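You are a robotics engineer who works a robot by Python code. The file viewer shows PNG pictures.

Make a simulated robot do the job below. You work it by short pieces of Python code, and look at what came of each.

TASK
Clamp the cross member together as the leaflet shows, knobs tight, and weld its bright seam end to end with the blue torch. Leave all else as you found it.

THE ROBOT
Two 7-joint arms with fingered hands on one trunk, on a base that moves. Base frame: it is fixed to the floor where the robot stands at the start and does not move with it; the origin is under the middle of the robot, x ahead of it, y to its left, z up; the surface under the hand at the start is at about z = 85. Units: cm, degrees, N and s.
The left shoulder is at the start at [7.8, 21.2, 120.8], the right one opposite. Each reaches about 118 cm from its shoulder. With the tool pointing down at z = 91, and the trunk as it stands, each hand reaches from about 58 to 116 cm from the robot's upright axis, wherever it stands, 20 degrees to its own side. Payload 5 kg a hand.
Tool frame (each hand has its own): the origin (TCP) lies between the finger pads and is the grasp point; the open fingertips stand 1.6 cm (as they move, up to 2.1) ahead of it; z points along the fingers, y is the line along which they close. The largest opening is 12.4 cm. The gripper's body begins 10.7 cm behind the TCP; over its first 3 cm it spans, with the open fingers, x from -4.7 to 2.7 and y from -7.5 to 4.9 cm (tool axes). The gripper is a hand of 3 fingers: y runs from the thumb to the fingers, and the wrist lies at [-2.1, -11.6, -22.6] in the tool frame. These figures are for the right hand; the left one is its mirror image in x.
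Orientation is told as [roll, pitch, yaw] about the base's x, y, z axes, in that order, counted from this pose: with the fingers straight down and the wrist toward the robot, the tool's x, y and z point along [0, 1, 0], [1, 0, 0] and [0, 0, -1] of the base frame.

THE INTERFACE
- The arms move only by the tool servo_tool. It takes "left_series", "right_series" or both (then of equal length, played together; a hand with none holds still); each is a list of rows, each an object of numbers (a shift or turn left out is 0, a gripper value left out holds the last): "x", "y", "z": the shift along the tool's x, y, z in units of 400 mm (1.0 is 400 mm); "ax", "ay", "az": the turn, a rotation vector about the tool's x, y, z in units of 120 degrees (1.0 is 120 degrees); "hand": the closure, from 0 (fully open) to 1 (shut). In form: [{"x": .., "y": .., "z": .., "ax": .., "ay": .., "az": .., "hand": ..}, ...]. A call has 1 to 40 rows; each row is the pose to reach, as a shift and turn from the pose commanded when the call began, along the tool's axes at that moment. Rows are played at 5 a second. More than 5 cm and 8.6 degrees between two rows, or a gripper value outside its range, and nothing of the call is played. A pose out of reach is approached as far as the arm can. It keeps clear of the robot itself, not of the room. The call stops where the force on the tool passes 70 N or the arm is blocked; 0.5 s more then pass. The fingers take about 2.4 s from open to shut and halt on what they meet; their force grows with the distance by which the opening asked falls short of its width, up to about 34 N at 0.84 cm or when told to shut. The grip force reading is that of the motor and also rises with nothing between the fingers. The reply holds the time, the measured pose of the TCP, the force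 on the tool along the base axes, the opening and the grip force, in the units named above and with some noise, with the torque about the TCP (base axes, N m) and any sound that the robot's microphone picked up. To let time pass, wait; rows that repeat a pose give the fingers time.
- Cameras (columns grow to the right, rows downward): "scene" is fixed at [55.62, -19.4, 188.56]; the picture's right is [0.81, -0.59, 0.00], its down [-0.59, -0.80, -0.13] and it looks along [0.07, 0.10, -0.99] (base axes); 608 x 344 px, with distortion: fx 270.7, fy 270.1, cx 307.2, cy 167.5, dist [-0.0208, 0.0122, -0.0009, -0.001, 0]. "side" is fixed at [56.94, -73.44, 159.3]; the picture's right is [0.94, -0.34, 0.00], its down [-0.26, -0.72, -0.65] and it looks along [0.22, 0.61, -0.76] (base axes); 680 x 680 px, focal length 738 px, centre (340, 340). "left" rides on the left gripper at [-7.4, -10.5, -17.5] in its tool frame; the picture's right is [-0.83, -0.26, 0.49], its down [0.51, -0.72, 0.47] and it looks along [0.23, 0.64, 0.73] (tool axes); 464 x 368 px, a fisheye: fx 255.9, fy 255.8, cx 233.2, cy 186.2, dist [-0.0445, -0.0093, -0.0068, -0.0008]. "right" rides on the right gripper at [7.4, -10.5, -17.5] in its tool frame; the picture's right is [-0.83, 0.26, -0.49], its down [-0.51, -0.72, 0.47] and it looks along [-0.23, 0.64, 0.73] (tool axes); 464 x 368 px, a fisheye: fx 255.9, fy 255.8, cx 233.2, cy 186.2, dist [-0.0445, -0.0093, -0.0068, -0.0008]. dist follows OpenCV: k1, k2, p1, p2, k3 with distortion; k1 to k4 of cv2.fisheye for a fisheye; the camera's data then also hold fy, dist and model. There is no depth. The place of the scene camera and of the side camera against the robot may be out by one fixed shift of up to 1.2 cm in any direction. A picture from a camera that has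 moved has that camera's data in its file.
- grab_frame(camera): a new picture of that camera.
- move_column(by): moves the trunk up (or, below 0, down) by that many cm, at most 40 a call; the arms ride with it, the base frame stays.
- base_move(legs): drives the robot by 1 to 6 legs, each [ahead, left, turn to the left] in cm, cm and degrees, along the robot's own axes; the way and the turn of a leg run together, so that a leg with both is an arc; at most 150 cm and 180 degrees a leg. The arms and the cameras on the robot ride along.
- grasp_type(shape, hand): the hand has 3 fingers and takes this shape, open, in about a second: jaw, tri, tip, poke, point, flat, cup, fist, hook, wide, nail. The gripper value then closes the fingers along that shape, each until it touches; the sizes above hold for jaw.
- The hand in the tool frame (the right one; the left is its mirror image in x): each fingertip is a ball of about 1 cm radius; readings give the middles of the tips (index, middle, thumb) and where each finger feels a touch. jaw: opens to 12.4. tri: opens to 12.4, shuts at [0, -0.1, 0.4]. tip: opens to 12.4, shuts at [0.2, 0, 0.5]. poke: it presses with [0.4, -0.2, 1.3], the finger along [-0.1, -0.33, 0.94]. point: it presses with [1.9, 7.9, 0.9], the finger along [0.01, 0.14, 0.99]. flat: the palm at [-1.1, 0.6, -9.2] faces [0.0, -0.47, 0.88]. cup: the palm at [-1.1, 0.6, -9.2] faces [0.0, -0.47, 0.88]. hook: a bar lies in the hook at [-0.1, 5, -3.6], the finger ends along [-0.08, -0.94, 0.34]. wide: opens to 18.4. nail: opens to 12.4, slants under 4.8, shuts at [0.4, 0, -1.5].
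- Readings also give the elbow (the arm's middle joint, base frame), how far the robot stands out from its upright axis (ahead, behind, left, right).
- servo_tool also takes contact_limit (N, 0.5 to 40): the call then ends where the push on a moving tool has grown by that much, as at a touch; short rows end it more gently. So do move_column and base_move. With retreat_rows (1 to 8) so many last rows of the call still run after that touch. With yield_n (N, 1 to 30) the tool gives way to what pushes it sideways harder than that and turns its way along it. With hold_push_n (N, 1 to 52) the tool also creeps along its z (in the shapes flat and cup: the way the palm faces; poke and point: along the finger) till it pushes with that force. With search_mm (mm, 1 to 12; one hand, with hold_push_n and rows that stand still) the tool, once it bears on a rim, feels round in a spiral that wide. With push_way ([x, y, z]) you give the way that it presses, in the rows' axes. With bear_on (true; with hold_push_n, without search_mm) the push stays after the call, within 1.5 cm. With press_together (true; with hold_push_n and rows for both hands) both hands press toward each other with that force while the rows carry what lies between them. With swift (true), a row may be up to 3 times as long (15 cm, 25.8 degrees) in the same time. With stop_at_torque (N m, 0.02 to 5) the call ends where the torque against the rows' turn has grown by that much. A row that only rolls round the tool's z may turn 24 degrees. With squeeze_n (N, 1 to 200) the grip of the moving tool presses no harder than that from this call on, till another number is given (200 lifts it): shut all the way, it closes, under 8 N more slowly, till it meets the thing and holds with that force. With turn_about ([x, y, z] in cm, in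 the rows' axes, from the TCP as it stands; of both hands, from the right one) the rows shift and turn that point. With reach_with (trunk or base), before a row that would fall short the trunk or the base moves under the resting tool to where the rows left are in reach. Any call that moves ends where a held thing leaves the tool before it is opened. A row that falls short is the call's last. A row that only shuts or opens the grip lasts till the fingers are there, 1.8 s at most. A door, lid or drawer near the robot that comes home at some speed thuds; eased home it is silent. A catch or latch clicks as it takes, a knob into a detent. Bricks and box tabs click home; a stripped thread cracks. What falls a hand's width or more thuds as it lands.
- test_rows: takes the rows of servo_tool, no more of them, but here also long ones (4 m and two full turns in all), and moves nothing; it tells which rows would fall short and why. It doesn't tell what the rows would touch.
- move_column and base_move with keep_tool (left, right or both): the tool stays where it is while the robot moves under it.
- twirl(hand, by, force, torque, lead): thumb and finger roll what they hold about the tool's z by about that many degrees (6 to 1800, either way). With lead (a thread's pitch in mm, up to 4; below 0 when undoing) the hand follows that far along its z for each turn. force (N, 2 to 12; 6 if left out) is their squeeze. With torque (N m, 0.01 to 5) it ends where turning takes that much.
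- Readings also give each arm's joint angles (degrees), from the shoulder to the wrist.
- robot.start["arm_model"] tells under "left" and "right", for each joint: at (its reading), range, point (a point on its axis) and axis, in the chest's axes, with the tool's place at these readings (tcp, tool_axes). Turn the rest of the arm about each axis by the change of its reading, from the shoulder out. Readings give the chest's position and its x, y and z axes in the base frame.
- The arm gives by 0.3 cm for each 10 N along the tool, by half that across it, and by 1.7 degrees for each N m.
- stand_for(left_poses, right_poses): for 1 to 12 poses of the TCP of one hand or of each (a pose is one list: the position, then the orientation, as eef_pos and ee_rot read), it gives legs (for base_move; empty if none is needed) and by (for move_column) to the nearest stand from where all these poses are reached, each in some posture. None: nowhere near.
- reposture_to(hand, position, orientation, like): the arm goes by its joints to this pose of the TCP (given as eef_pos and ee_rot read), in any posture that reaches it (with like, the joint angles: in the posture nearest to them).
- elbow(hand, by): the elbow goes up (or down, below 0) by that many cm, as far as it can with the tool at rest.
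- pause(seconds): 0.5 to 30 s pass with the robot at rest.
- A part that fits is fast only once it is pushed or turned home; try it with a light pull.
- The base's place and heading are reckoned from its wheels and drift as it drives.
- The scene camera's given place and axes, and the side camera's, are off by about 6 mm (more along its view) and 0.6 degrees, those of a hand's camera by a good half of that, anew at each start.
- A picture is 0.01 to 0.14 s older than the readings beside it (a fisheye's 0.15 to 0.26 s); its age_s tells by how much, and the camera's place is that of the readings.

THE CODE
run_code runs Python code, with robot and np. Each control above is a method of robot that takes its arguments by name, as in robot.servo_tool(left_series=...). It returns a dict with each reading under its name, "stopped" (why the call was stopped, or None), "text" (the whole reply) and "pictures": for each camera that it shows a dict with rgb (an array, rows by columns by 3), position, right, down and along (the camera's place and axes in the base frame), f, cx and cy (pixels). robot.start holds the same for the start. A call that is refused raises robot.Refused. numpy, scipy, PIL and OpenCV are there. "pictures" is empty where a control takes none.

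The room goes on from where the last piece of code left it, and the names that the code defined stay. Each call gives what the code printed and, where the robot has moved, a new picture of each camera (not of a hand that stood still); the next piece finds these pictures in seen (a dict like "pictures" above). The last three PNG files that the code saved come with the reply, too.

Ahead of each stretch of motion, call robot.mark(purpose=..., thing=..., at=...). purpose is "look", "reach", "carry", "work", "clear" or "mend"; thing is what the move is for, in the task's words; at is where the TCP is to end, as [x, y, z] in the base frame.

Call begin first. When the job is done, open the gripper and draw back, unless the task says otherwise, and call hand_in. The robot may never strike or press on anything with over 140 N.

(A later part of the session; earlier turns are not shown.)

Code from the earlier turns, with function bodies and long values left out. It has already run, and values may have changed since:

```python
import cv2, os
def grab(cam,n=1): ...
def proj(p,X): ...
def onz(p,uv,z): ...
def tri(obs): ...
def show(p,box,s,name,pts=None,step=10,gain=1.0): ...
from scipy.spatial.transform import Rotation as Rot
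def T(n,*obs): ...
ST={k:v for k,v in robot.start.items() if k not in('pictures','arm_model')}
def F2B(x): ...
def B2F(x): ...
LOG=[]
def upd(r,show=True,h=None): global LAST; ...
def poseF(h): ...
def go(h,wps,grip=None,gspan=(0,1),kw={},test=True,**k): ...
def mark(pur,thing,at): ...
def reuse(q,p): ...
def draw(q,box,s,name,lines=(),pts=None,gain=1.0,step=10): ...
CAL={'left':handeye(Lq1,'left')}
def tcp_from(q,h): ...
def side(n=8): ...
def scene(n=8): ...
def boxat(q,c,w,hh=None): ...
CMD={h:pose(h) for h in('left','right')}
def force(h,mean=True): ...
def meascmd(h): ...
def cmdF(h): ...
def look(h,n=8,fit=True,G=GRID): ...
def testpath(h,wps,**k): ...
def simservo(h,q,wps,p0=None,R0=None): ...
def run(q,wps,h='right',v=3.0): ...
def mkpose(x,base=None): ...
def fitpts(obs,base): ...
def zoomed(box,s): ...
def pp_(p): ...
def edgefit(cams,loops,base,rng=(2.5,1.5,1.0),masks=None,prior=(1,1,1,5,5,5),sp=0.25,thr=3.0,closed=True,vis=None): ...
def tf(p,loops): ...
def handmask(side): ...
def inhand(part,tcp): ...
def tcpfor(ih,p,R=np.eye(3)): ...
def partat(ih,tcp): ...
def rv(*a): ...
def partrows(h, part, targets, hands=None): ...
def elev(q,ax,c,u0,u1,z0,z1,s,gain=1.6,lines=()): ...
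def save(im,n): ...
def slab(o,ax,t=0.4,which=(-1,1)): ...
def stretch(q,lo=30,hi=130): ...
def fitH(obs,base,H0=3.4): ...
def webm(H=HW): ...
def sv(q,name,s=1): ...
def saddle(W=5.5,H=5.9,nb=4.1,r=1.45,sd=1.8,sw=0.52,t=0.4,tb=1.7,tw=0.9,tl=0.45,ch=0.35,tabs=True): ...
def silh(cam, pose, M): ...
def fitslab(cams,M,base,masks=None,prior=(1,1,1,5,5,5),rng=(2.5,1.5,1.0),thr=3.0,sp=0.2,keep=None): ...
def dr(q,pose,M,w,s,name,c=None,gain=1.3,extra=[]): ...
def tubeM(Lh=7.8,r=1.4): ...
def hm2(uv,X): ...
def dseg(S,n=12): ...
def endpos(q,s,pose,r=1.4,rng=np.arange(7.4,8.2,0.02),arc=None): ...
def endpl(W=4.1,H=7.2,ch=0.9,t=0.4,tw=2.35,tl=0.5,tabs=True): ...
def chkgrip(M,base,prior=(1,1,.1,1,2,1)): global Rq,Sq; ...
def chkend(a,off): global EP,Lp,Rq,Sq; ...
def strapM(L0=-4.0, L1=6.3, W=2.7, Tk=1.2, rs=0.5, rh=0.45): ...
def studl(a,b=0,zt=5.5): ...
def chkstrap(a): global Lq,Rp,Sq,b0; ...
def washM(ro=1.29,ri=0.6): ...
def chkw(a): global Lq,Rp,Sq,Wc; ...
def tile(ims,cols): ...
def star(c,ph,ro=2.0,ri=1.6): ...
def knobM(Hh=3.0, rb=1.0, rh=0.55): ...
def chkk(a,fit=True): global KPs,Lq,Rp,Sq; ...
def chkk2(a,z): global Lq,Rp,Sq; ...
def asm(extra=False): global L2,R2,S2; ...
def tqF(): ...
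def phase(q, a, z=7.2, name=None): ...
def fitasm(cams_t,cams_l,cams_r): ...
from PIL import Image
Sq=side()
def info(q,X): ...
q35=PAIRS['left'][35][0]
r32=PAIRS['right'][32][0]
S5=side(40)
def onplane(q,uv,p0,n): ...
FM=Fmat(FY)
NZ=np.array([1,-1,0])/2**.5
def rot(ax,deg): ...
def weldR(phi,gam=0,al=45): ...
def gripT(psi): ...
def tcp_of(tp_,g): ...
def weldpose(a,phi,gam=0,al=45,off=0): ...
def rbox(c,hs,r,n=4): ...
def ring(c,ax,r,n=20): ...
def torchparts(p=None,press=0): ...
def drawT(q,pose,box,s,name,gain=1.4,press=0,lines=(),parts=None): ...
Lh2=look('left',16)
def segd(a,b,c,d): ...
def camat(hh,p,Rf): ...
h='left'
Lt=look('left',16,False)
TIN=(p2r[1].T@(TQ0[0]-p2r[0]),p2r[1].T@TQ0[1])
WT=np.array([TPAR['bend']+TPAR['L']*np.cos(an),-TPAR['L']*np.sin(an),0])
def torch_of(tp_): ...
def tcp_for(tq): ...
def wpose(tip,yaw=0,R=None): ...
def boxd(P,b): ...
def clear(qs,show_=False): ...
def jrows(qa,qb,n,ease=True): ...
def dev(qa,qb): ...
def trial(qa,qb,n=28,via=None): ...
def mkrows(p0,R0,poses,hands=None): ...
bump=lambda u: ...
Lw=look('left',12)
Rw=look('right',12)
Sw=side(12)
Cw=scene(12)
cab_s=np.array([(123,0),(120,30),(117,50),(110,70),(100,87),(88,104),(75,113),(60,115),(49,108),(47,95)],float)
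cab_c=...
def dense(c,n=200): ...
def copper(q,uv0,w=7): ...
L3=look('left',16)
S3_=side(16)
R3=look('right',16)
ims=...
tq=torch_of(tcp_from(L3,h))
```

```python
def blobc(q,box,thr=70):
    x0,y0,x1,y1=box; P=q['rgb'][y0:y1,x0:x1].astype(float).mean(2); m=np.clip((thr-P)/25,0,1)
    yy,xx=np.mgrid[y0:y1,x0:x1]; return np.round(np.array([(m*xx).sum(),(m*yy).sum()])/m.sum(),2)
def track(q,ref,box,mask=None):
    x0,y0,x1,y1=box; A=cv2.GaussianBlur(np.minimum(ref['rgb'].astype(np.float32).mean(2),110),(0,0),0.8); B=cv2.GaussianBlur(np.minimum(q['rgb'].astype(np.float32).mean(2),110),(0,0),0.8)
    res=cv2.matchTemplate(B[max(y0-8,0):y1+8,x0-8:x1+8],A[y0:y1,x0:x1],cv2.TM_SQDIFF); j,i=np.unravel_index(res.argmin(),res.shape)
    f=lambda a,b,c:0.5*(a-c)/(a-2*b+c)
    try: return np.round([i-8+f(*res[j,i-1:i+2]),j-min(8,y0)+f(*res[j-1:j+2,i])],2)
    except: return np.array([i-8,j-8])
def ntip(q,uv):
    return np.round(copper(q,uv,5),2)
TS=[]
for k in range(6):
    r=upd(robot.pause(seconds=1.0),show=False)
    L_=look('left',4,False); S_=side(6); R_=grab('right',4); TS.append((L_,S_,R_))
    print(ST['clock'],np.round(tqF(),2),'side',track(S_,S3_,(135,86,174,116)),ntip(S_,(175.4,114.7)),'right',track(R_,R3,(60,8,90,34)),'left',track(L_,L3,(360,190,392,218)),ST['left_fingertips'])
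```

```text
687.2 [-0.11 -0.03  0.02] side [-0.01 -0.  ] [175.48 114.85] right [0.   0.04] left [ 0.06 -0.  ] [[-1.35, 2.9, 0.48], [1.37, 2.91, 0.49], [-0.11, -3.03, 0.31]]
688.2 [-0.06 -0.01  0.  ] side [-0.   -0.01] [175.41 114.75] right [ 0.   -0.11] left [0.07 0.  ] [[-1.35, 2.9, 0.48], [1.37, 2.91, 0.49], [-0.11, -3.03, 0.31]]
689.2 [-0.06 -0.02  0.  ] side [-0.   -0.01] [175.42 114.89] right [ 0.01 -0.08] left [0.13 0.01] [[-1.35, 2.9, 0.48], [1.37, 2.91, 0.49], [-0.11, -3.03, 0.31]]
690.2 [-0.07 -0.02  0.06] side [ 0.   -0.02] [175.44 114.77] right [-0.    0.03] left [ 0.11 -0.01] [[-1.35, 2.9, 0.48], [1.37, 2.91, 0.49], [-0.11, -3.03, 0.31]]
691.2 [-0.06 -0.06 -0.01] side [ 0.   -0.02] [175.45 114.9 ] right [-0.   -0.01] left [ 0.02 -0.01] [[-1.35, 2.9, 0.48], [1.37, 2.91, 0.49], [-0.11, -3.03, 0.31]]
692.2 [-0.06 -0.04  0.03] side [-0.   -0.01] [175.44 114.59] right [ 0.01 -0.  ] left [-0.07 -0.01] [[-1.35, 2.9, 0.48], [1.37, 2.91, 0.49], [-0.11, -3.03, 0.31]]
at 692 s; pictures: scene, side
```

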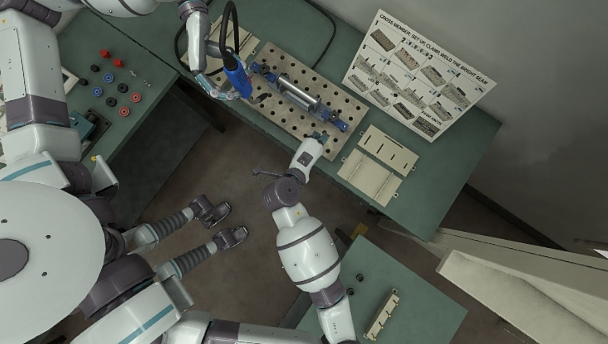

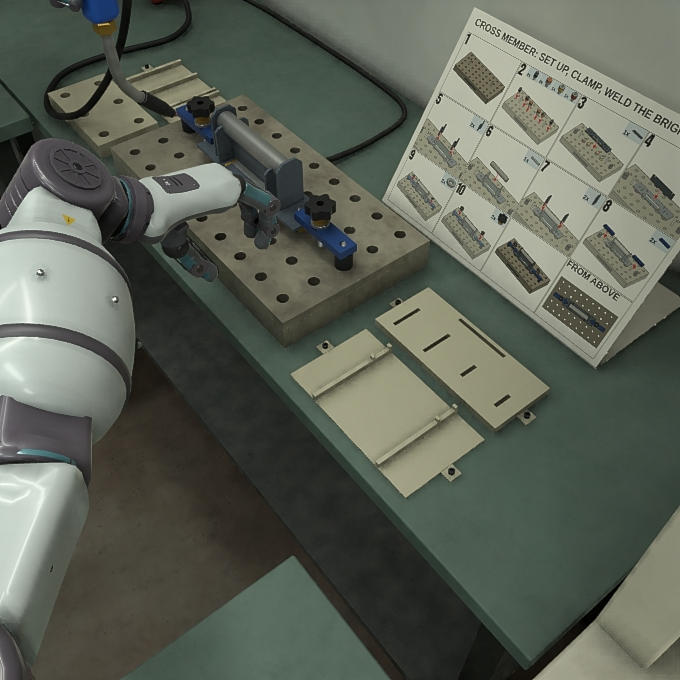

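```python
wi=T('wire',(L3,(442.2,226.5)),(S3_,(180.3,116.7)),(R3,(78.7,53)))
tpv=tcp_from(L3,h); tq=torch_of(tpv); print('nominal',tq[0]+tq[1]@WT)
def retune(tpv,wi):
    global TIN
    w_t=tpv[1].T@(wi-tpv[0]); w_0=TIN[0]+TIN[1]@WT; c=np.array([0,0,0.45])
    a=w_0-c; b=w_t-c; ax=np.cross(a,b); ang=np.degrees(np.arctan2(np.linalg.norm(ax),a@b)); Rr=rot(ax,ang)
    R=Rr@TIN[1]; TIN=(w_t-R@WT,R); print('retune',round(ang,2),np.round(np.linalg.norm(b)-np.linalg.norm(a),2),'tip in tool',w_t)
retune(tpv,wi)
def Rweld(a):
    th=5+12*(a+5)/10
    return rot([0,1,0],-th)@rot([0,0,1],10)@weldR(90,0,43)
for a in(-5,0,5):
    R=Rweld(a); P,Q=wpose((a,-0.38,2.81),0,R); print(a,'n',R@NZ,'tcp',P,'top',np.array([a,-.38,2.81])+R@(np.array([-15,0,0])-WT),'cam',P+Q@CAL['left'][0])
qc=np.array(ST['left_joint angles'],float)
HOV=np.array([-3.7,-2.7,5.1])
W=[wpose((-4.2,-5.5,8),0,Rweld(-5)),wpose(HOV,0,Rweld(-5))]+[wpose((a,-0.38,2.81),0,Rweld(a)) for a in(-5,0,5)]
o=run(qc,[(p,FM@R) for p,R in W],h='left',v=2); print(np.round(o[::2])); print(clear(o[:,:7]))
for uv in np.array([(126,0),(121,30),(117,50),(110,70),(100,87),(88,104)],float): pass
```

```text
wire [-6.56 -7.45 12.01] [array([0.2, 0.1]), array([-0.4,  0.2]), array([ 0.4, -0.2])]
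nominal [-6.46 -7.59 12.1 ]
retune 0.37 0.14 tip in tool [-18.53  -7.69   7.81]
-5 n [-0.07  0.72 -0.69] tcp [-5.82 -8.38 22.78] top [-6.49 -9.21 37.66] cam [-26.65  -1.02  20.92]
0 n [ 0.01  0.72 -0.69] tcp [-2.9  -8.38 22.59] top [-5.12 -9.21 37.32] cam [-23.43  -1.02  18.55]
5 n [ 0.08  0.72 -0.69] tcp [ 0.04 -8.38 22.17] top [-3.7  -9.21 36.59] cam [-19.95  -1.02  16.02]
[[127.  69. -88. 112. -16.  63.  30.   0. -64. -30.  34.]
 [123.  69. -88. 112. -15.  60.  23.   0. -64. -29.  32.]
 [121.  68. -89. 108. -15.  61.  20.   0. -63. -28.  32.]
 [118.  67. -89. 106. -14.  62.  15.   0. -63. -28.  31.]
 [113.  64. -87. 105.  -8.  58.   6.   0. -61. -26.  28.]]
{'fixture': (3, 13), 'asm': (-1, 10), 'knobL': (5, 6), 'knobR': (4, 16), 'leaflet': (17, 20), 'bench': (8, 18), 'wall': (40, 32), 'welder': (65, 32), 'rhand': (-1, 1), 'own': (14, 99)}
at 692 s; pictures: none, as the robot has not moved
```

```python
def corr():
    # offset between the vision-true tool pose and my commanded pose
    return tpv[0]-cmdF(h), tpv[1]@(FM.T@CMD[h][1]).T
dp,dR=corr(); print(dp,np.degrees(Rot.from_matrix(dR).as_rotvec()))
def cmdpose(tp_): return (tp_[0]-dp, FM@dR.T@tp_[1])
mark('carry','blue torch',W[1][0])
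r=go(h,[cmdpose(W[0]),cmdpose(W[1])],v=1.3,w=3,acc=0.3,rad=3)
print(force(h),tqF(),ST['left_fingertips'],r['text'][-60:])
La=look('left',8); Sa=side(8); Ra=look('right',8)
r=upd(robot.pause(seconds=2.0),h=h); print(ST['left_fingertips'],tqF())
Lb=look('left',12); Sb=side(16); Rb_=look('right',16)
def tipviews(L,S,R,name='x.png',X=None,g=1.7):
    tq=torch_of(tcp_from(L,h)); X=tq[0]+tq[1]@WT; print('nominal tip',X)
    ims=[drawT(q,tq,boxat(q,X,w),s,name,gain=g,parts=('wire',)) for q,w,s in((L,20,11),(S,20,11),(R,20,11))]
    return np.hstack(ims)
Image.fromarray(np.vstack([tipviews(La,Sa,Ra),tipviews(Lb,Sb,Rb_)])).save('x.png')
```

```text
[ 0.08 -0.01 -0.02] [-0.21 -0.03 -0.24]
  | left_touch: [[-1.22, 2.36, 0.54], [1.28, 2.3, 0.51], [0.02, -2.26, 0.35]] | left joints allow a turn about the tool's z of: [180.0, -150.0]
left t=694.7 F[ -4.62 -10.64  25.29] rpy[  73.4    0.3 -170.1] force(F)[ 0.44  0.07 -4.7 ] tq[-0.04  0.01  0.02] w=3.54 g=33.3 q=[122, 68, -89, 109, -15, 60, 21] elbF[-63. -28.  32.]
[ 0.2 -0.4 -4.7] [-0.04  0.01  0.02] [[-1.35, 2.9, 0.48], [1.31, 2.99, 0.52], [0.02, -3.0, 0.26]] 01, -0.4903], [0.0, 1.0, -0.0001], [0.4903, 0.0001, 0.8716]]
n 11 rms 0.09 x [ 0.17 -0.08  0.02 -0.12 -0.03 -0.17]
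vision TCP [ -4.47 -10.78  25.34] minus reading [ 0.15 -0.14  0.05] rot [-0.12 -0.03 -0.17]
n 16 rms 0.06 x [ 0.01  0.14 -0.02 -0.06 -0.1   0.08]
vision TCP [ 15.9  -14.06   7.55] minus reading [ 0.02  0.14 -0.02] rot [-0.06 -0.1   0.08]
  | left_mean force: [-0.27, 0.06, -4.56] | left_touch: [[-1.32, 2.31, 0.46], [1.23, 2.28, 0.54], [0.0, -2.35, 0.34]] | right_mean force: [-0.1, 0.13, -0.12]
left t=696.7 F[ -4.62 -10.64  25.3 ] rpy[  73.4    0.3 -170. ] force(F)[-0.14 -0.24 -4.56] tq[-0.05 -0.03  0.02] w=3.54 g=33.9 q=[122, 68, -89, 109, -15, 60, 21] elbF[-63. -29.  32.]
[[-1.35, 2.9, 0.48], [1.31, 2.99, 0.52], [0.02, -3.0, 0.26]] [-0.05 -0.03  0.02]
n 10 rms 0.06 x [ 0.19  0.07 -0.08 -0.09  0.02 -0.21]
vision TCP [ -4.46 -10.64  25.22] minus reading [ 0.17 -0.01 -0.08] rot [-0.09  0.02 -0.21]
n 16 rms 0.06 x [-0.02  0.15 -0.04 -0.07 -0.18  0.06]
vision TCP [ 15.9  -14.06   7.55] minus reading [ 0.01  0.14 -0.03] rot [-0.07 -0.18  0.06]
nominal tip [-3.62 -2.76  5.37]
nominal tip [-3.63 -2.62  5.26]
at 697 s; pictures: scene, left, side, x.png
```

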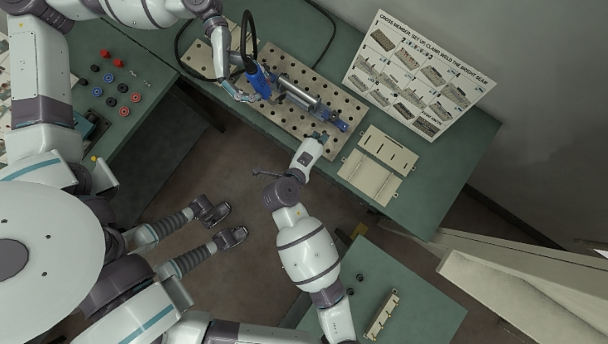

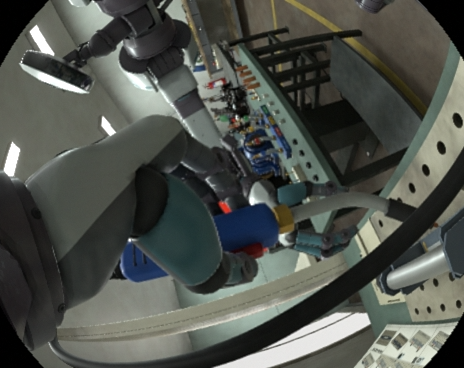

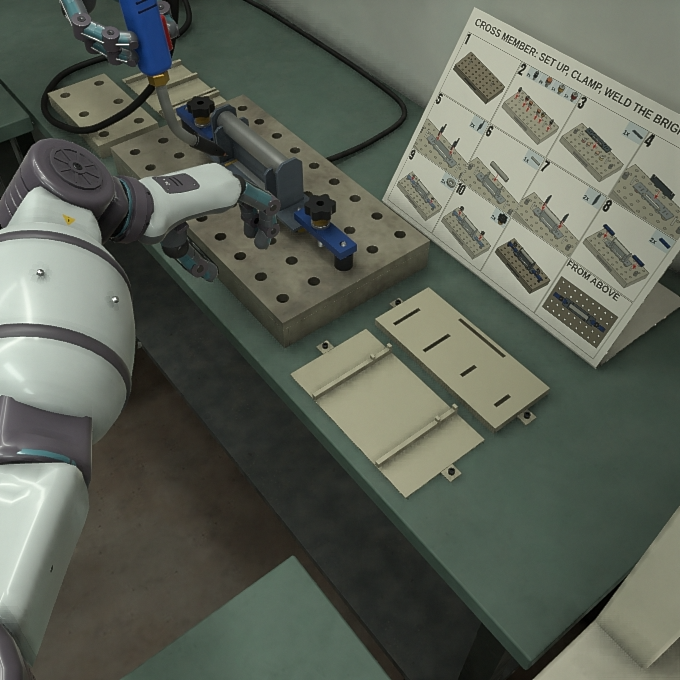

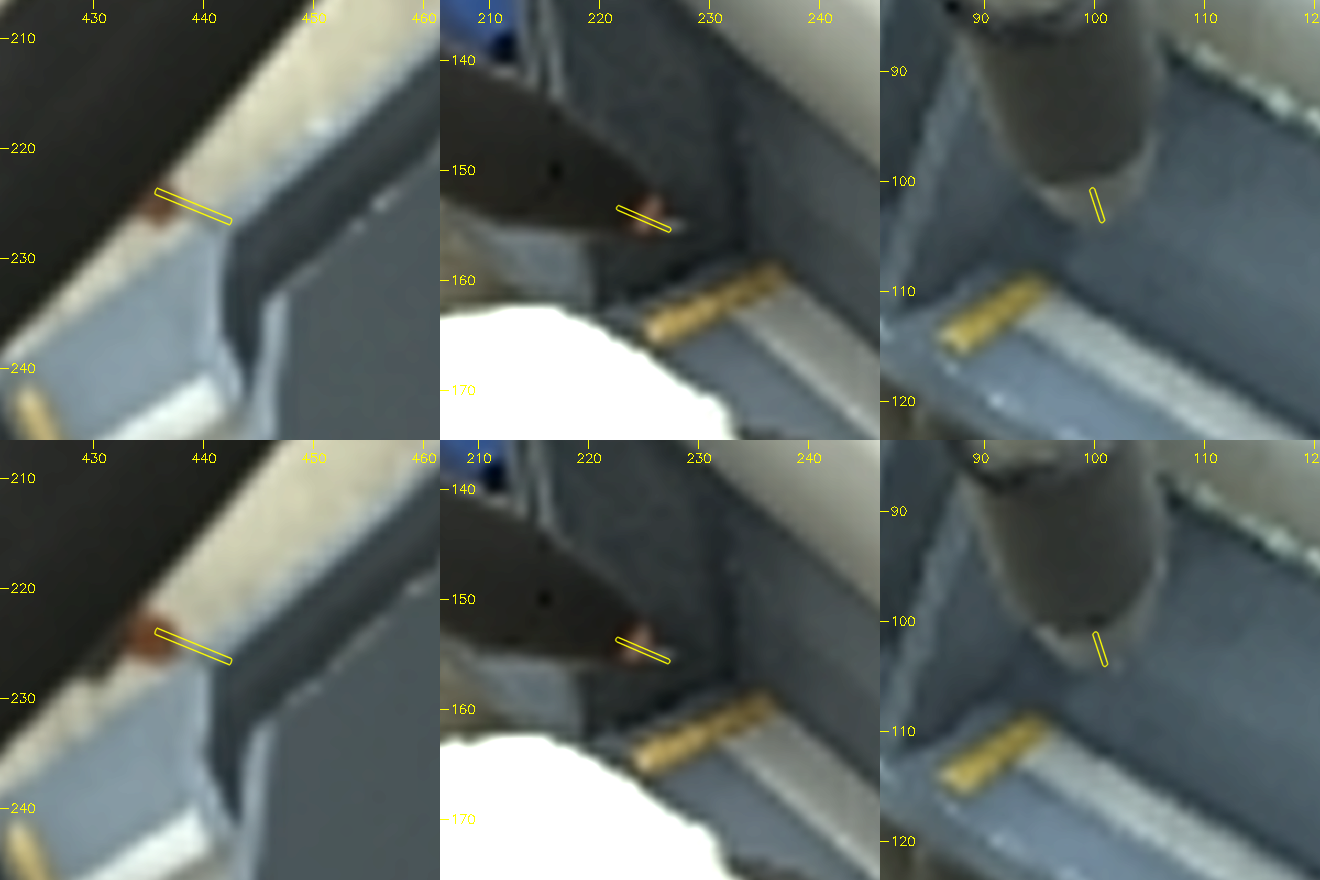

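```python
NP_=dict(r=0.92,rf=0.56,d0=7.0,d1=3.4,d2=1.5)
def nozpts(W,n,p=NP_):
    return np.vstack([ring(W-n*p['d0'],n,p['r'],48),ring(W-n*p['d1'],n,p['r'],48),ring(W-n*p['d2'],n,p['rf'],48)])
def drawN(q,W,n,w=24,s=12,g=1.8,c=None):
    box=boxat(q,W-2.2*n if c is None else c,w); im=show(q,box,s,'x.png',gain=g)
    f=lambda X:np.round(((proj(q,X)-[box[0]-.5,box[1]-.5])*s-.5)*16).astype(np.int32)
    cv2.polylines(im,[cv2.convexHull(f(nozpts(W,n)))],True,(255,255,0),1,cv2.LINE_AA,4)
    cv2.polylines(im,[f(ring(W-n*NP_['d1'],n,NP_['r'],48))],True,(0,255,255),1,cv2.LINE_AA,4)
    cv2.polylines(im,[f(np.array([W-n*0.9,W]))],False,(255,0,255),1,cv2.LINE_AA,4)
    return im
# check the nozzle model on the bench pictures first
n0=np.array([1,-1,0])/2**.5
W0=T('bench wire',(q35,(439.6,57.2)),(r32,(223.7,166)),(Lh2,(427.7,246)),(Lt,(440.2,224)),(S5,(324.3,140)))
ims=[drawN(Lt,onz(Lt,np.array([440.2,224.]),W0[2]),n0,w=36,s=8,c=W0-3.5*n0),drawN(Lh2,onz(Lh2,np.array([427.7,246.]),W0[2]),n0,w=36,s=8,c=W0-3.5*n0)]
Image.fromarray(np.hstack(ims)).save('a.png')
tq=torch_of(tcp_from(Lb,h)); n=tq[1]@NZ
Wm=T('wire',(Lb,(442,226.9)),(Sb,(229,156.2)),(Rb_,(100.3,104.8)))
Image.fromarray(np.hstack([drawN(q,Wm,n,w=28,s=8) for q in(Lb,Sb,Rb_)])).save('b.png')
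```

```text
bench wire [-8.13 17.94 -3.25] [array([-1.1, -0.6]), array([0.6, 1.1]), array([0.1, 0.3]), array([-0.4, -1.3]), array([-1.2,  0.2])]
wire [-3.54 -2.57  5.17] [array([0.7, 0. ]), array([-1.1,  0.1]), array([ 1.2, -0.2])]
at 697 s; pictures: a.png, x.png, b.png
```

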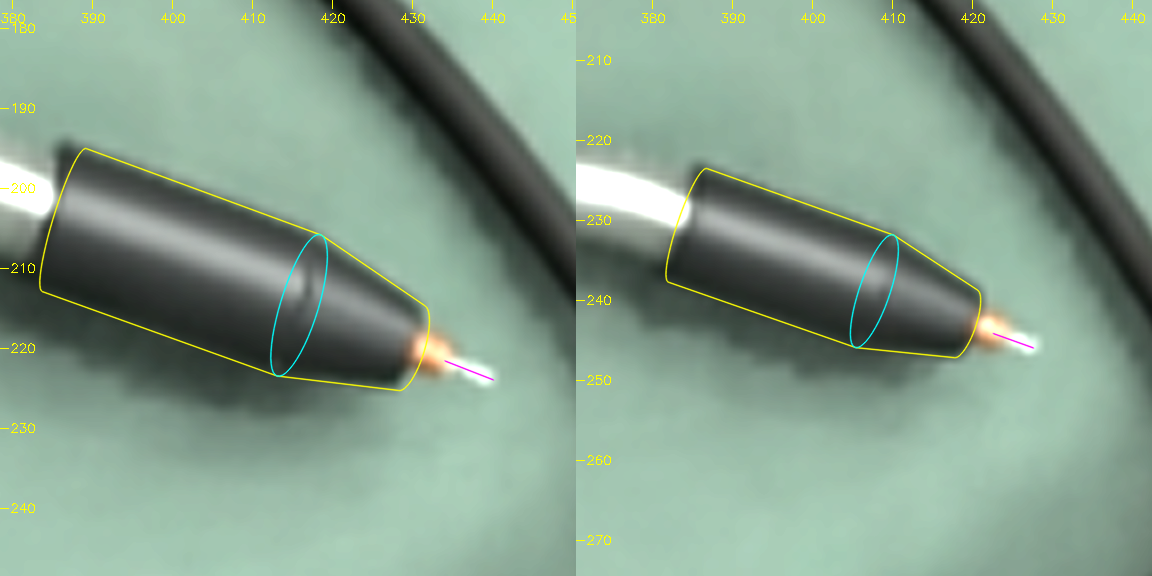

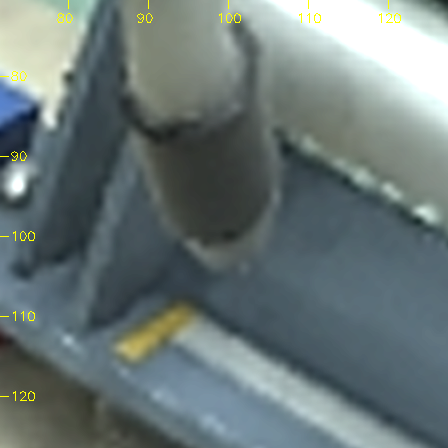

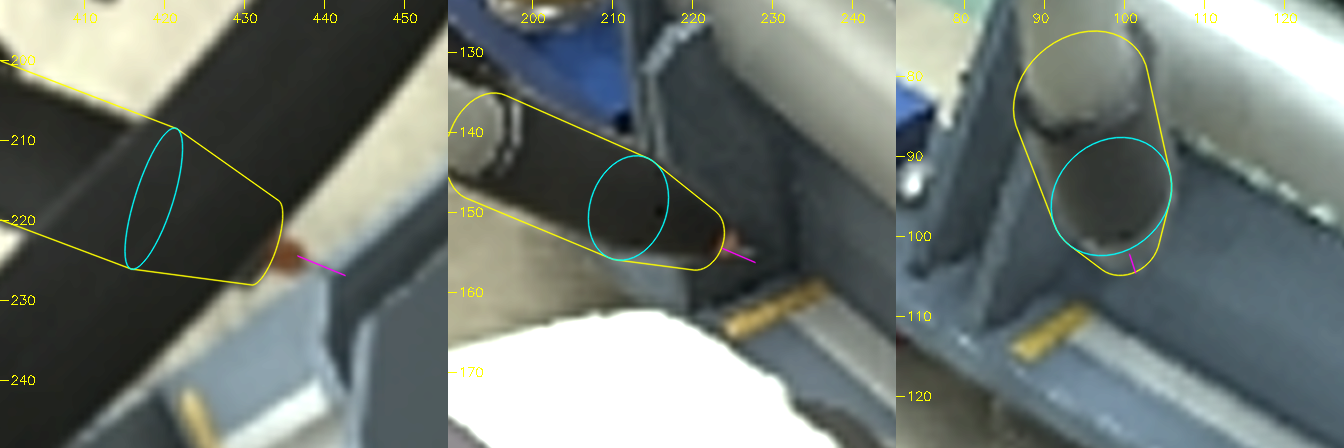

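```python
NP_.update(r=0.92,rf=0.5,d0=7.1,d1=3.58,d2=1.6)
from scipy.ndimage import map_coordinates
from scipy.optimize import minimize
def feat(q):
    P=q['rgb'].astype(np.float32); return cv2.GaussianBlur(np.minimum(P.mean(2)+2*np.clip(P[...,2]-P[...,0],0,30),110),(0,0),0.6)
def contour(q,W,n,front=6.0):
    X=nozpts(W,n); uv=proj(q,X); idx=cv2.convexHull(uv.astype(np.float32),returnPoints=False)[:,0]
    H=uv[idx]; D=((W-X[idx])@n); c=H.mean(0); pts=[];nr=[];ws=[]
    for i in range(len(H)):
        a,b=H[i],H[(i+1)%len(H)]; L=np.linalg.norm(b-a)
        if L<1e-6: continue
        k=max(1,int(np.ceil(L/0.7))); m=np.array([(b-a)[1],-(b-a)[0]])/L; m*=np.sign(m@((a+b)/2-c))
        for u in(np.arange(k)+.5)/k:
            if D[i]*(1-u)+u*D[(i+1)%len(H)]<front: pts.append(a+(b-a)*u); nr.append(m); ws.append(L/k)
    return np.array(pts),np.array(nr),np.array(ws)
def nscore(F,q,W,n):
    p,m,w=contour(q,W,n); g=map_coordinates(F,(p+0.8*m).T[::-1],order=1)-map_coordinates(F,(p-0.8*m).T[::-1],order=1)
    return (np.tanh(g/20)*w).sum()/w.sum()
def fitN(cams,W,n,sig=1.0):
    Fs=[feat(q) for q in cams]
    f=lambda x:-sum(nscore(F,q,W+x,n) for F,q in zip(Fs,cams))+0.02*(x@x)/sig**2
    best=min((minimize(f,x0,method='Nelder-Mead',options=dict(xatol=.005,fatol=1e-4,initial_simplex=x0+np.vstack([np.zeros(3),np.eye(3)*.15]))) for x0 in[np.zeros(3),n*0.25,-n*0.25]),key=lambda r:r.fun)
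    print('fit',W+best.x,'scores',[round(nscore(F,q,W+best.x,n),2) for F,q in zip(Fs,cams)]); return W+best.x
Wf=fitN([Sb,Rb_],Wm,n)
Wf0=fitN([Sa,Ra],Wm,n)
Image.fromarray(np.hstack([drawN(q,Wf,n,w=28,s=8) for q in(Lb,Sb,Rb_)])).save('b.png')
# root line in the same two cameras
L=[np.array([[-5,-0.17,2.6],[-1,-0.17,2.6]]),np.array([[-5,-0.17,2.6],[-5,-2.35,2.6]]),np.array([[-5,-1.27,2.6],[-1,-1.27,2.6]])]
Image.fromarray(np.hstack([draw(q,boxat(q,(-4,-1,2.6),20),14,'x.png',lines=L,gain=1.8) for q in(Sb,Rb_)])).save('x.png')
```

```text
fit [-3.62 -2.74  5.48] scores [np.float64(0.72), np.float64(0.52)]
fit [-3.61 -2.75  5.51] scores [np.float64(0.71), np.float64(0.54)]
at 697 s; pictures: b.png, x.png
```

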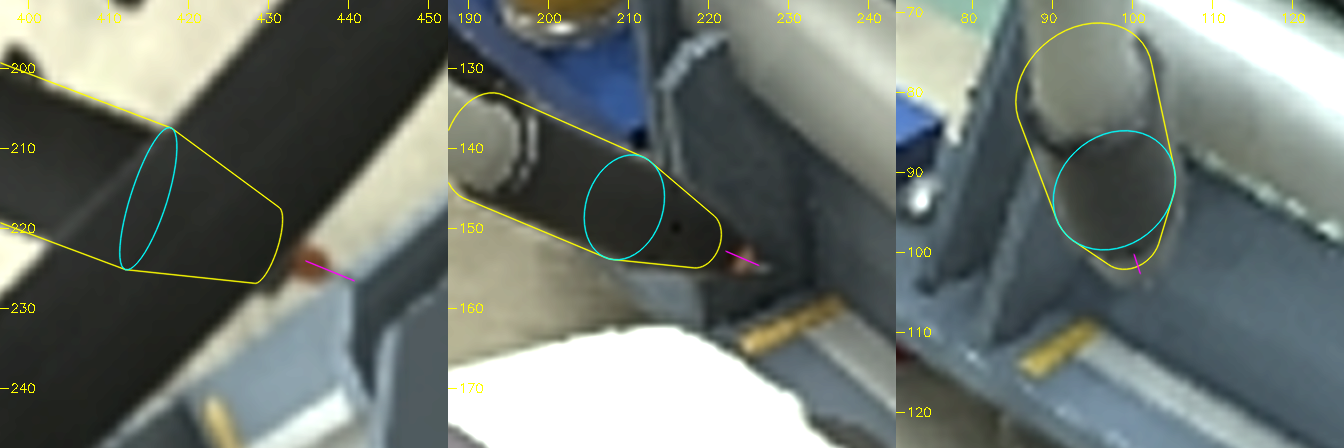

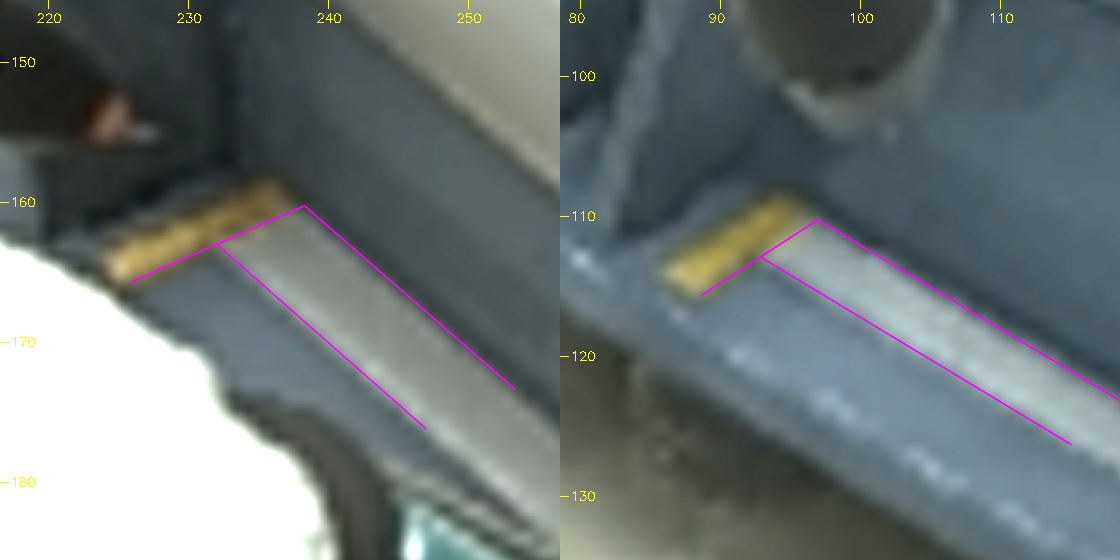

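```python
Wm=T('wire',(Lb,(442,226.9)),(Sb,(228.4,155.3)),(Rb_,(101.9,104.2)))
Wm2=T('wire2',(Sb,(228.4,155.3)),(Rb_,(101.9,104.2)))
cu=T('copper',(Lb,(435.2,224.3)),(Sb,(224.4,153.9))); print(cu+n*1.08)
Image.fromarray(np.hstack([drawN(q,Wm,n,w=22,s=10) for q in(Lb,Sb,Rb_)])).save('b.png')
Cw=scene(12); draw(Cw,(160,0,320,130),7,'a.png',gain=1.5)
```

```text
wire [-3.51 -2.56  5.28] [array([0. , 0.7]), array([-0.4,  0.4]), array([ 0. , -0.2])]
wire2 [-3.56 -2.46  5.23] [array([0. , 0.3]), array([ 0. , -0.3])]
copper [-3.37 -3.26  5.93] [array([0.1, 0.8]), array([-0.5,  0.3])]
[-3.44 -2.48  5.19]
at 697 s; pictures: x.png, b.png, a.png
```

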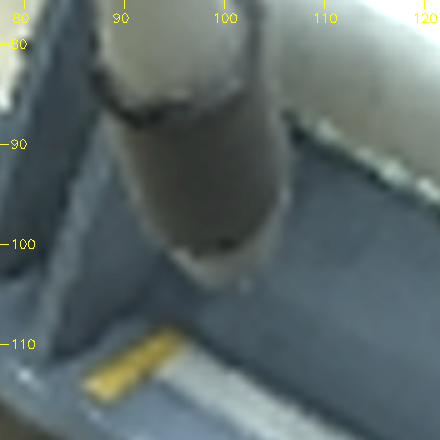

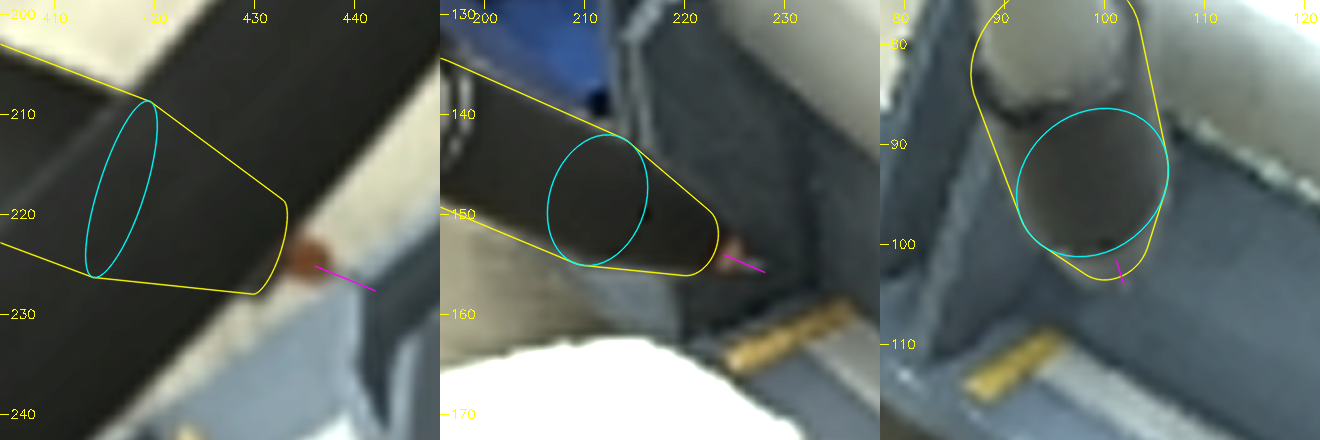

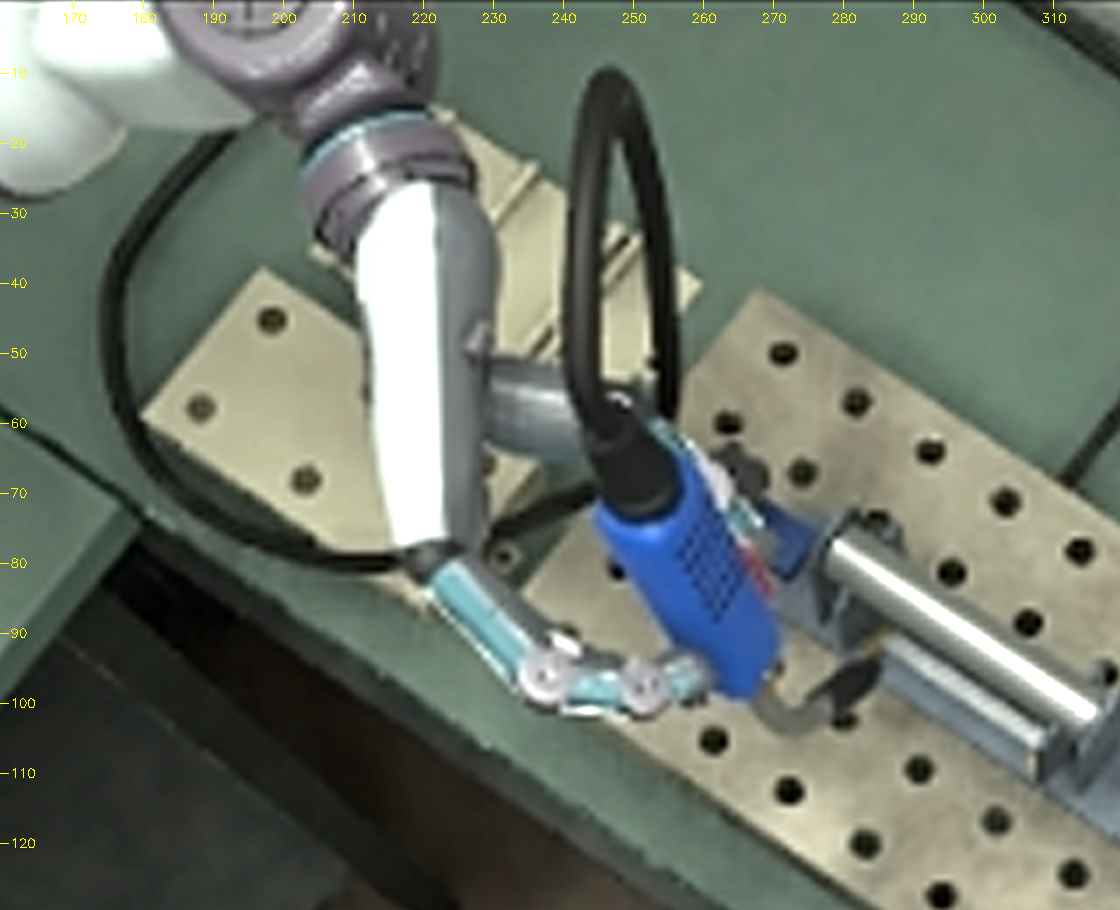

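```python
Wm=np.array([-3.51,-2.51,5.24])
tpv=tcp_from(Lb,h); retune(tpv,Wm)
pr,Rr=poseF(h); wt_read=Rr.T@(Wm-pr)
pc,Rc=cmdF(h),FM.T@CMD[h][1]; wt_cmd=Rc.T@(Wm-pc); RT_cmd=Rc.T@Rweld(-5)
print(wt_read,wt_cmd,'torch now vs plan',np.degrees(Rot.from_matrix(torch_of(tpv)[1]@Rweld(-5).T).as_rotvec()))
def cmd_for(tip,a):
    R=Rweld(np.clip(a,-5,5))@RT_cmd.T; return F2B(np.array(tip)-R@wt_cmd),FM@R
BZ=np.array([-0.39,2.81]); seam=lambda a:np.r_[a,BZ]
st=np.array([0.35,0.7,0.9,0.9,0.55,0.15]); U=np.cumsum(st)/st.sum()
segs=[[(Wm+(seam(-5.0)-Wm)*u,-5) for u in U]]
def travel(a0,a1,first=0.16,step=0.16):
    n=int(round((a1-a0-first)/step))+1; return [(seam(a),a) for a in np.linspace(a0+first,a1,n)]
segs.append(travel(-5,-3.0)); segs.append(travel(-3.0,0.9,0.33)); 
last=travel(0.9,5.0,0.33)+[(seam(5.0),5)]*2+[(np.array(p),5) for p in[(4.7,-1.2,3.65),(4.1,-2.3,4.8),(3.5,-3.3,5.9),(3.1,-4.1,6.75),(2.9,-4.5,7.2),(2.85,-4.6,7.3)]]
segs.append(last); print([len(s) for s in segs])
allp=[cmd_for(*x) for s in segs for x in s]
rows=mkrows(*CMD[h],allp[::2][:39]+[allp[-1]],None); print(robot.test_rows(left_series=rows)['text'][:120])
print(max(np.linalg.norm(a[0]-b[0]) for a,b in zip(allp,allp[1:])), np.round(list(mkrows(*CMD[h],[cmd_for(Wm,-5)],None)[0].values()),5))
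```

```text
retune 0.39 0.06 tip in tool [-18.51  -7.78   7.95]
[-18.55  -7.7    8.14] [-18.47  -7.73   8.13] torch now vs plan [ 0.31 -0.32 -0.09]
[6, 13, 23, 33]
every row is in reach
left fingertips at the last pose, as now bent (base frame): [[60.5, 9.2, 115.3], [60.6, 9.0, 117.9
1.7007351351694815 [ 0. -0. -0. -0.  0. -0.]
at 697 s; pictures: scene, side
```

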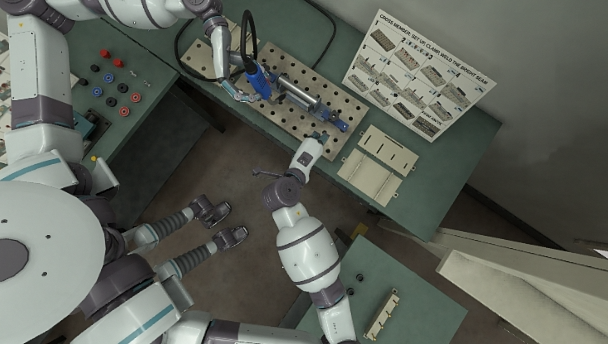

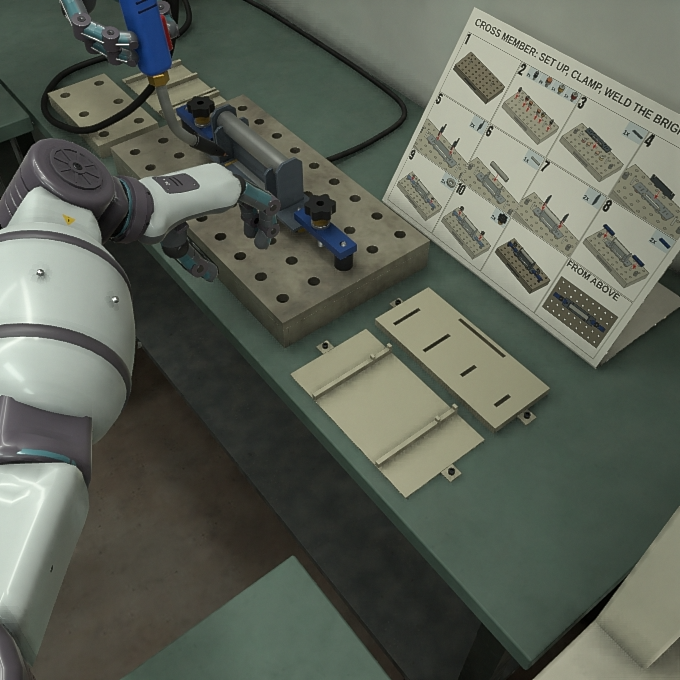

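```python
segs[1]=travel(-5,-3.0,0.05)
c=np.zeros(3); WL=[]
mark('work','bright seam',B2F(cmd_for(seam(5),5)[0]))
def escape():
    p,R=meascmd(h); nB=FM@Rweld(0)@NZ
    robot.servo_tool(left_series=mkrows(p,R,[(p-nB*d,R) for d in(1.2,2.6,3.6,4.0)],None))
for k,s in enumerate(segs):
    ps=[cmd_for(tip+c,a) for tip,a in s]
    rows=mkrows(*CMD[h],ps,None)
    try:
        r=robot.servo_tool(left_series=rows)
    except Exception as e:
        print('refused',e); escape(); break
    for kk,v in r.items():
        if kk not in('pictures','text'): ST[kk]=v
    CMD[h]=ps[-1]; p,R=poseF(h); tipm=p+R@wt_read; err=tipm-s[-1][0]
    WL.append((r,tipm,err,c.copy()))
    if r.get('stopped') or 'out of reach' in r['text']:
        if k<3: escape()
        print('ended early',r['text'][-400:]); break
    c=np.clip(c-0.7*err,-0.4,0.4)
for r,tipm,err,cc in WL:
    LOG.append({k:v for k,v in r.items() if k!='pictures'})
    print(r['clock'],'tip',tipm,'err',err,'corr',cc,'F',r['left_wrist_force'],'tq',r['left_ft_torque'],r['left_fingertips'],[l for l in r['text'].split('\n') if 'heard' in l])
ims=[show(reuse(Sq,r['pictures']['side']),(190,120,290,210),6,'x.png',gain=1.3) for r,_,_,_ in WL]
Image.fromarray(np.vstack([np.hstack(ims[:2]),np.hstack(ims[2:4])]) if len(ims)==4 else np.hstack(ims)).save('x.png')
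Rz=look('right',16); draw(Rz,(70,70,200,175),9,'a.png',gain=1.5)
```

```text
698.2 tip [-5.07 -0.49  2.7 ] err [-0.07 -0.1  -0.11] corr [0. 0. 0.] F [0.7, 0.4, -4.3] tq [-0.04, 0.05, 0.04] [[-1.35, 2.9, 0.48], [1.3, 2.92, 0.41], [-0.1, -2.98, 0.36]] []
701.0 tip [-3.23 -0.29  2.73] err [-0.23  0.1  -0.08] corr [0.05 0.07 0.08] F [0.2, 0.2, -5.1] tq [-0.02, 0.1, 0.02] [[-1.13, 2.87, 0.43], [1.3, 2.92, 0.41], [-0.1, -2.98, 0.36]] []
705.9 tip [ 1.14 -0.58  2.76] err [ 0.24 -0.19 -0.05] corr [ 0.21 -0.    0.13] F [-0.3, 0.3, -4.8] tq [-0.04, 0.03, 0.05] [[-1.09, 2.85, 0.45], [1.3, 2.92, 0.41], [0.01, -3.0, 0.3]] []
712.8 tip [ 2.87 -4.68  7.36] err [ 0.02 -0.08  0.06] corr [0.04 0.13 0.17] F [-1.2, 0.0, -4.1] tq [-0.11, 0.03, 0.01] [[-1.28, 2.91, 0.47], [1.3, 2.92, 0.41], [0.01, -3.0, 0.3]] []
Traceback (most recent call last):
  File "code217", line 25, in <module>
    ims=[show(reuse(Sq,r['pictures']['side']),(190,120,290,210),6,'x.png',gain=1.3) for r,_,_,_ in WL]
                       ~~~~~~~~~~~~~^^^^^^^^
KeyError: 'side'
at 713 s; pictures: scene, left, side
```

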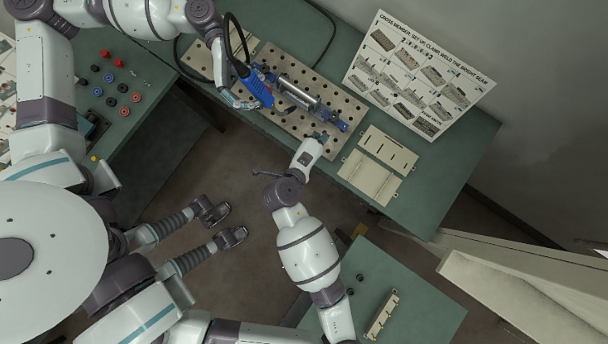

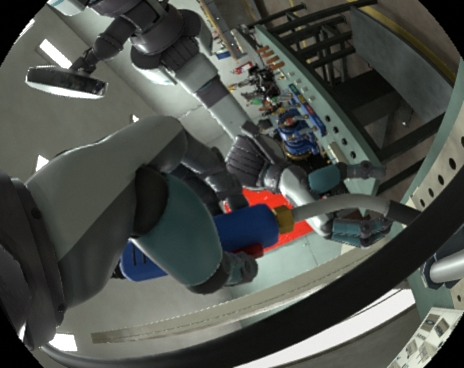

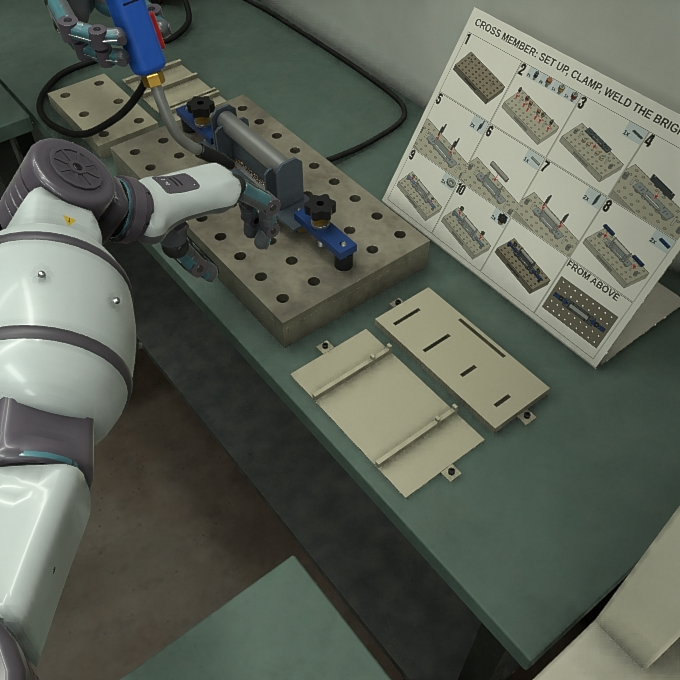

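```python
Rz=look('right',24); Sz=side(24)
draw(Rz,(70,70,200,175),9,'a.png',gain=1.5)
draw(Sz,(195,95,305,215),9,'b.png',gain=1.5)
print(WL[1][0]['text'][-500:])
```

```text
n 16 rms 0.07 x [-0.01  0.13 -0.   -0.08 -0.17  0.07]
vision TCP [ 15.89 -14.08   7.57] minus reading [0.01 0.12 0.  ] rot [-0.08 -0.17  0.07]
ight_shape: tri
right_fingertips: [[1.2, 3.56, 0.49], [-1.28, 3.55, 0.48], [0.08, -3.68, 0.42]]
right_joint angles: [106.8, 52.3, -84.2, 132.1, 30.8, -69.1, 71.7]
right_elbow: [39.14, -56.88, 114.56]
left joints allow a turn about the tool's z of: [170.0, -160.0]
trunk travel left (down, up): [-40.3, 16.1]
robot x, y, heading: [0.26, -0.07, -0.3]
stands out: [74.5, 26.9, 72.0, 64.8]
chest position: [6.14, -0.01, 121.89]
chest axes: [[0.8715, 0.0, -0.4903], [0.0, 1.0, 0.0], [0.4903, 0.0, 0.8715]]
at 713 s; pictures: a.png, b.png
```

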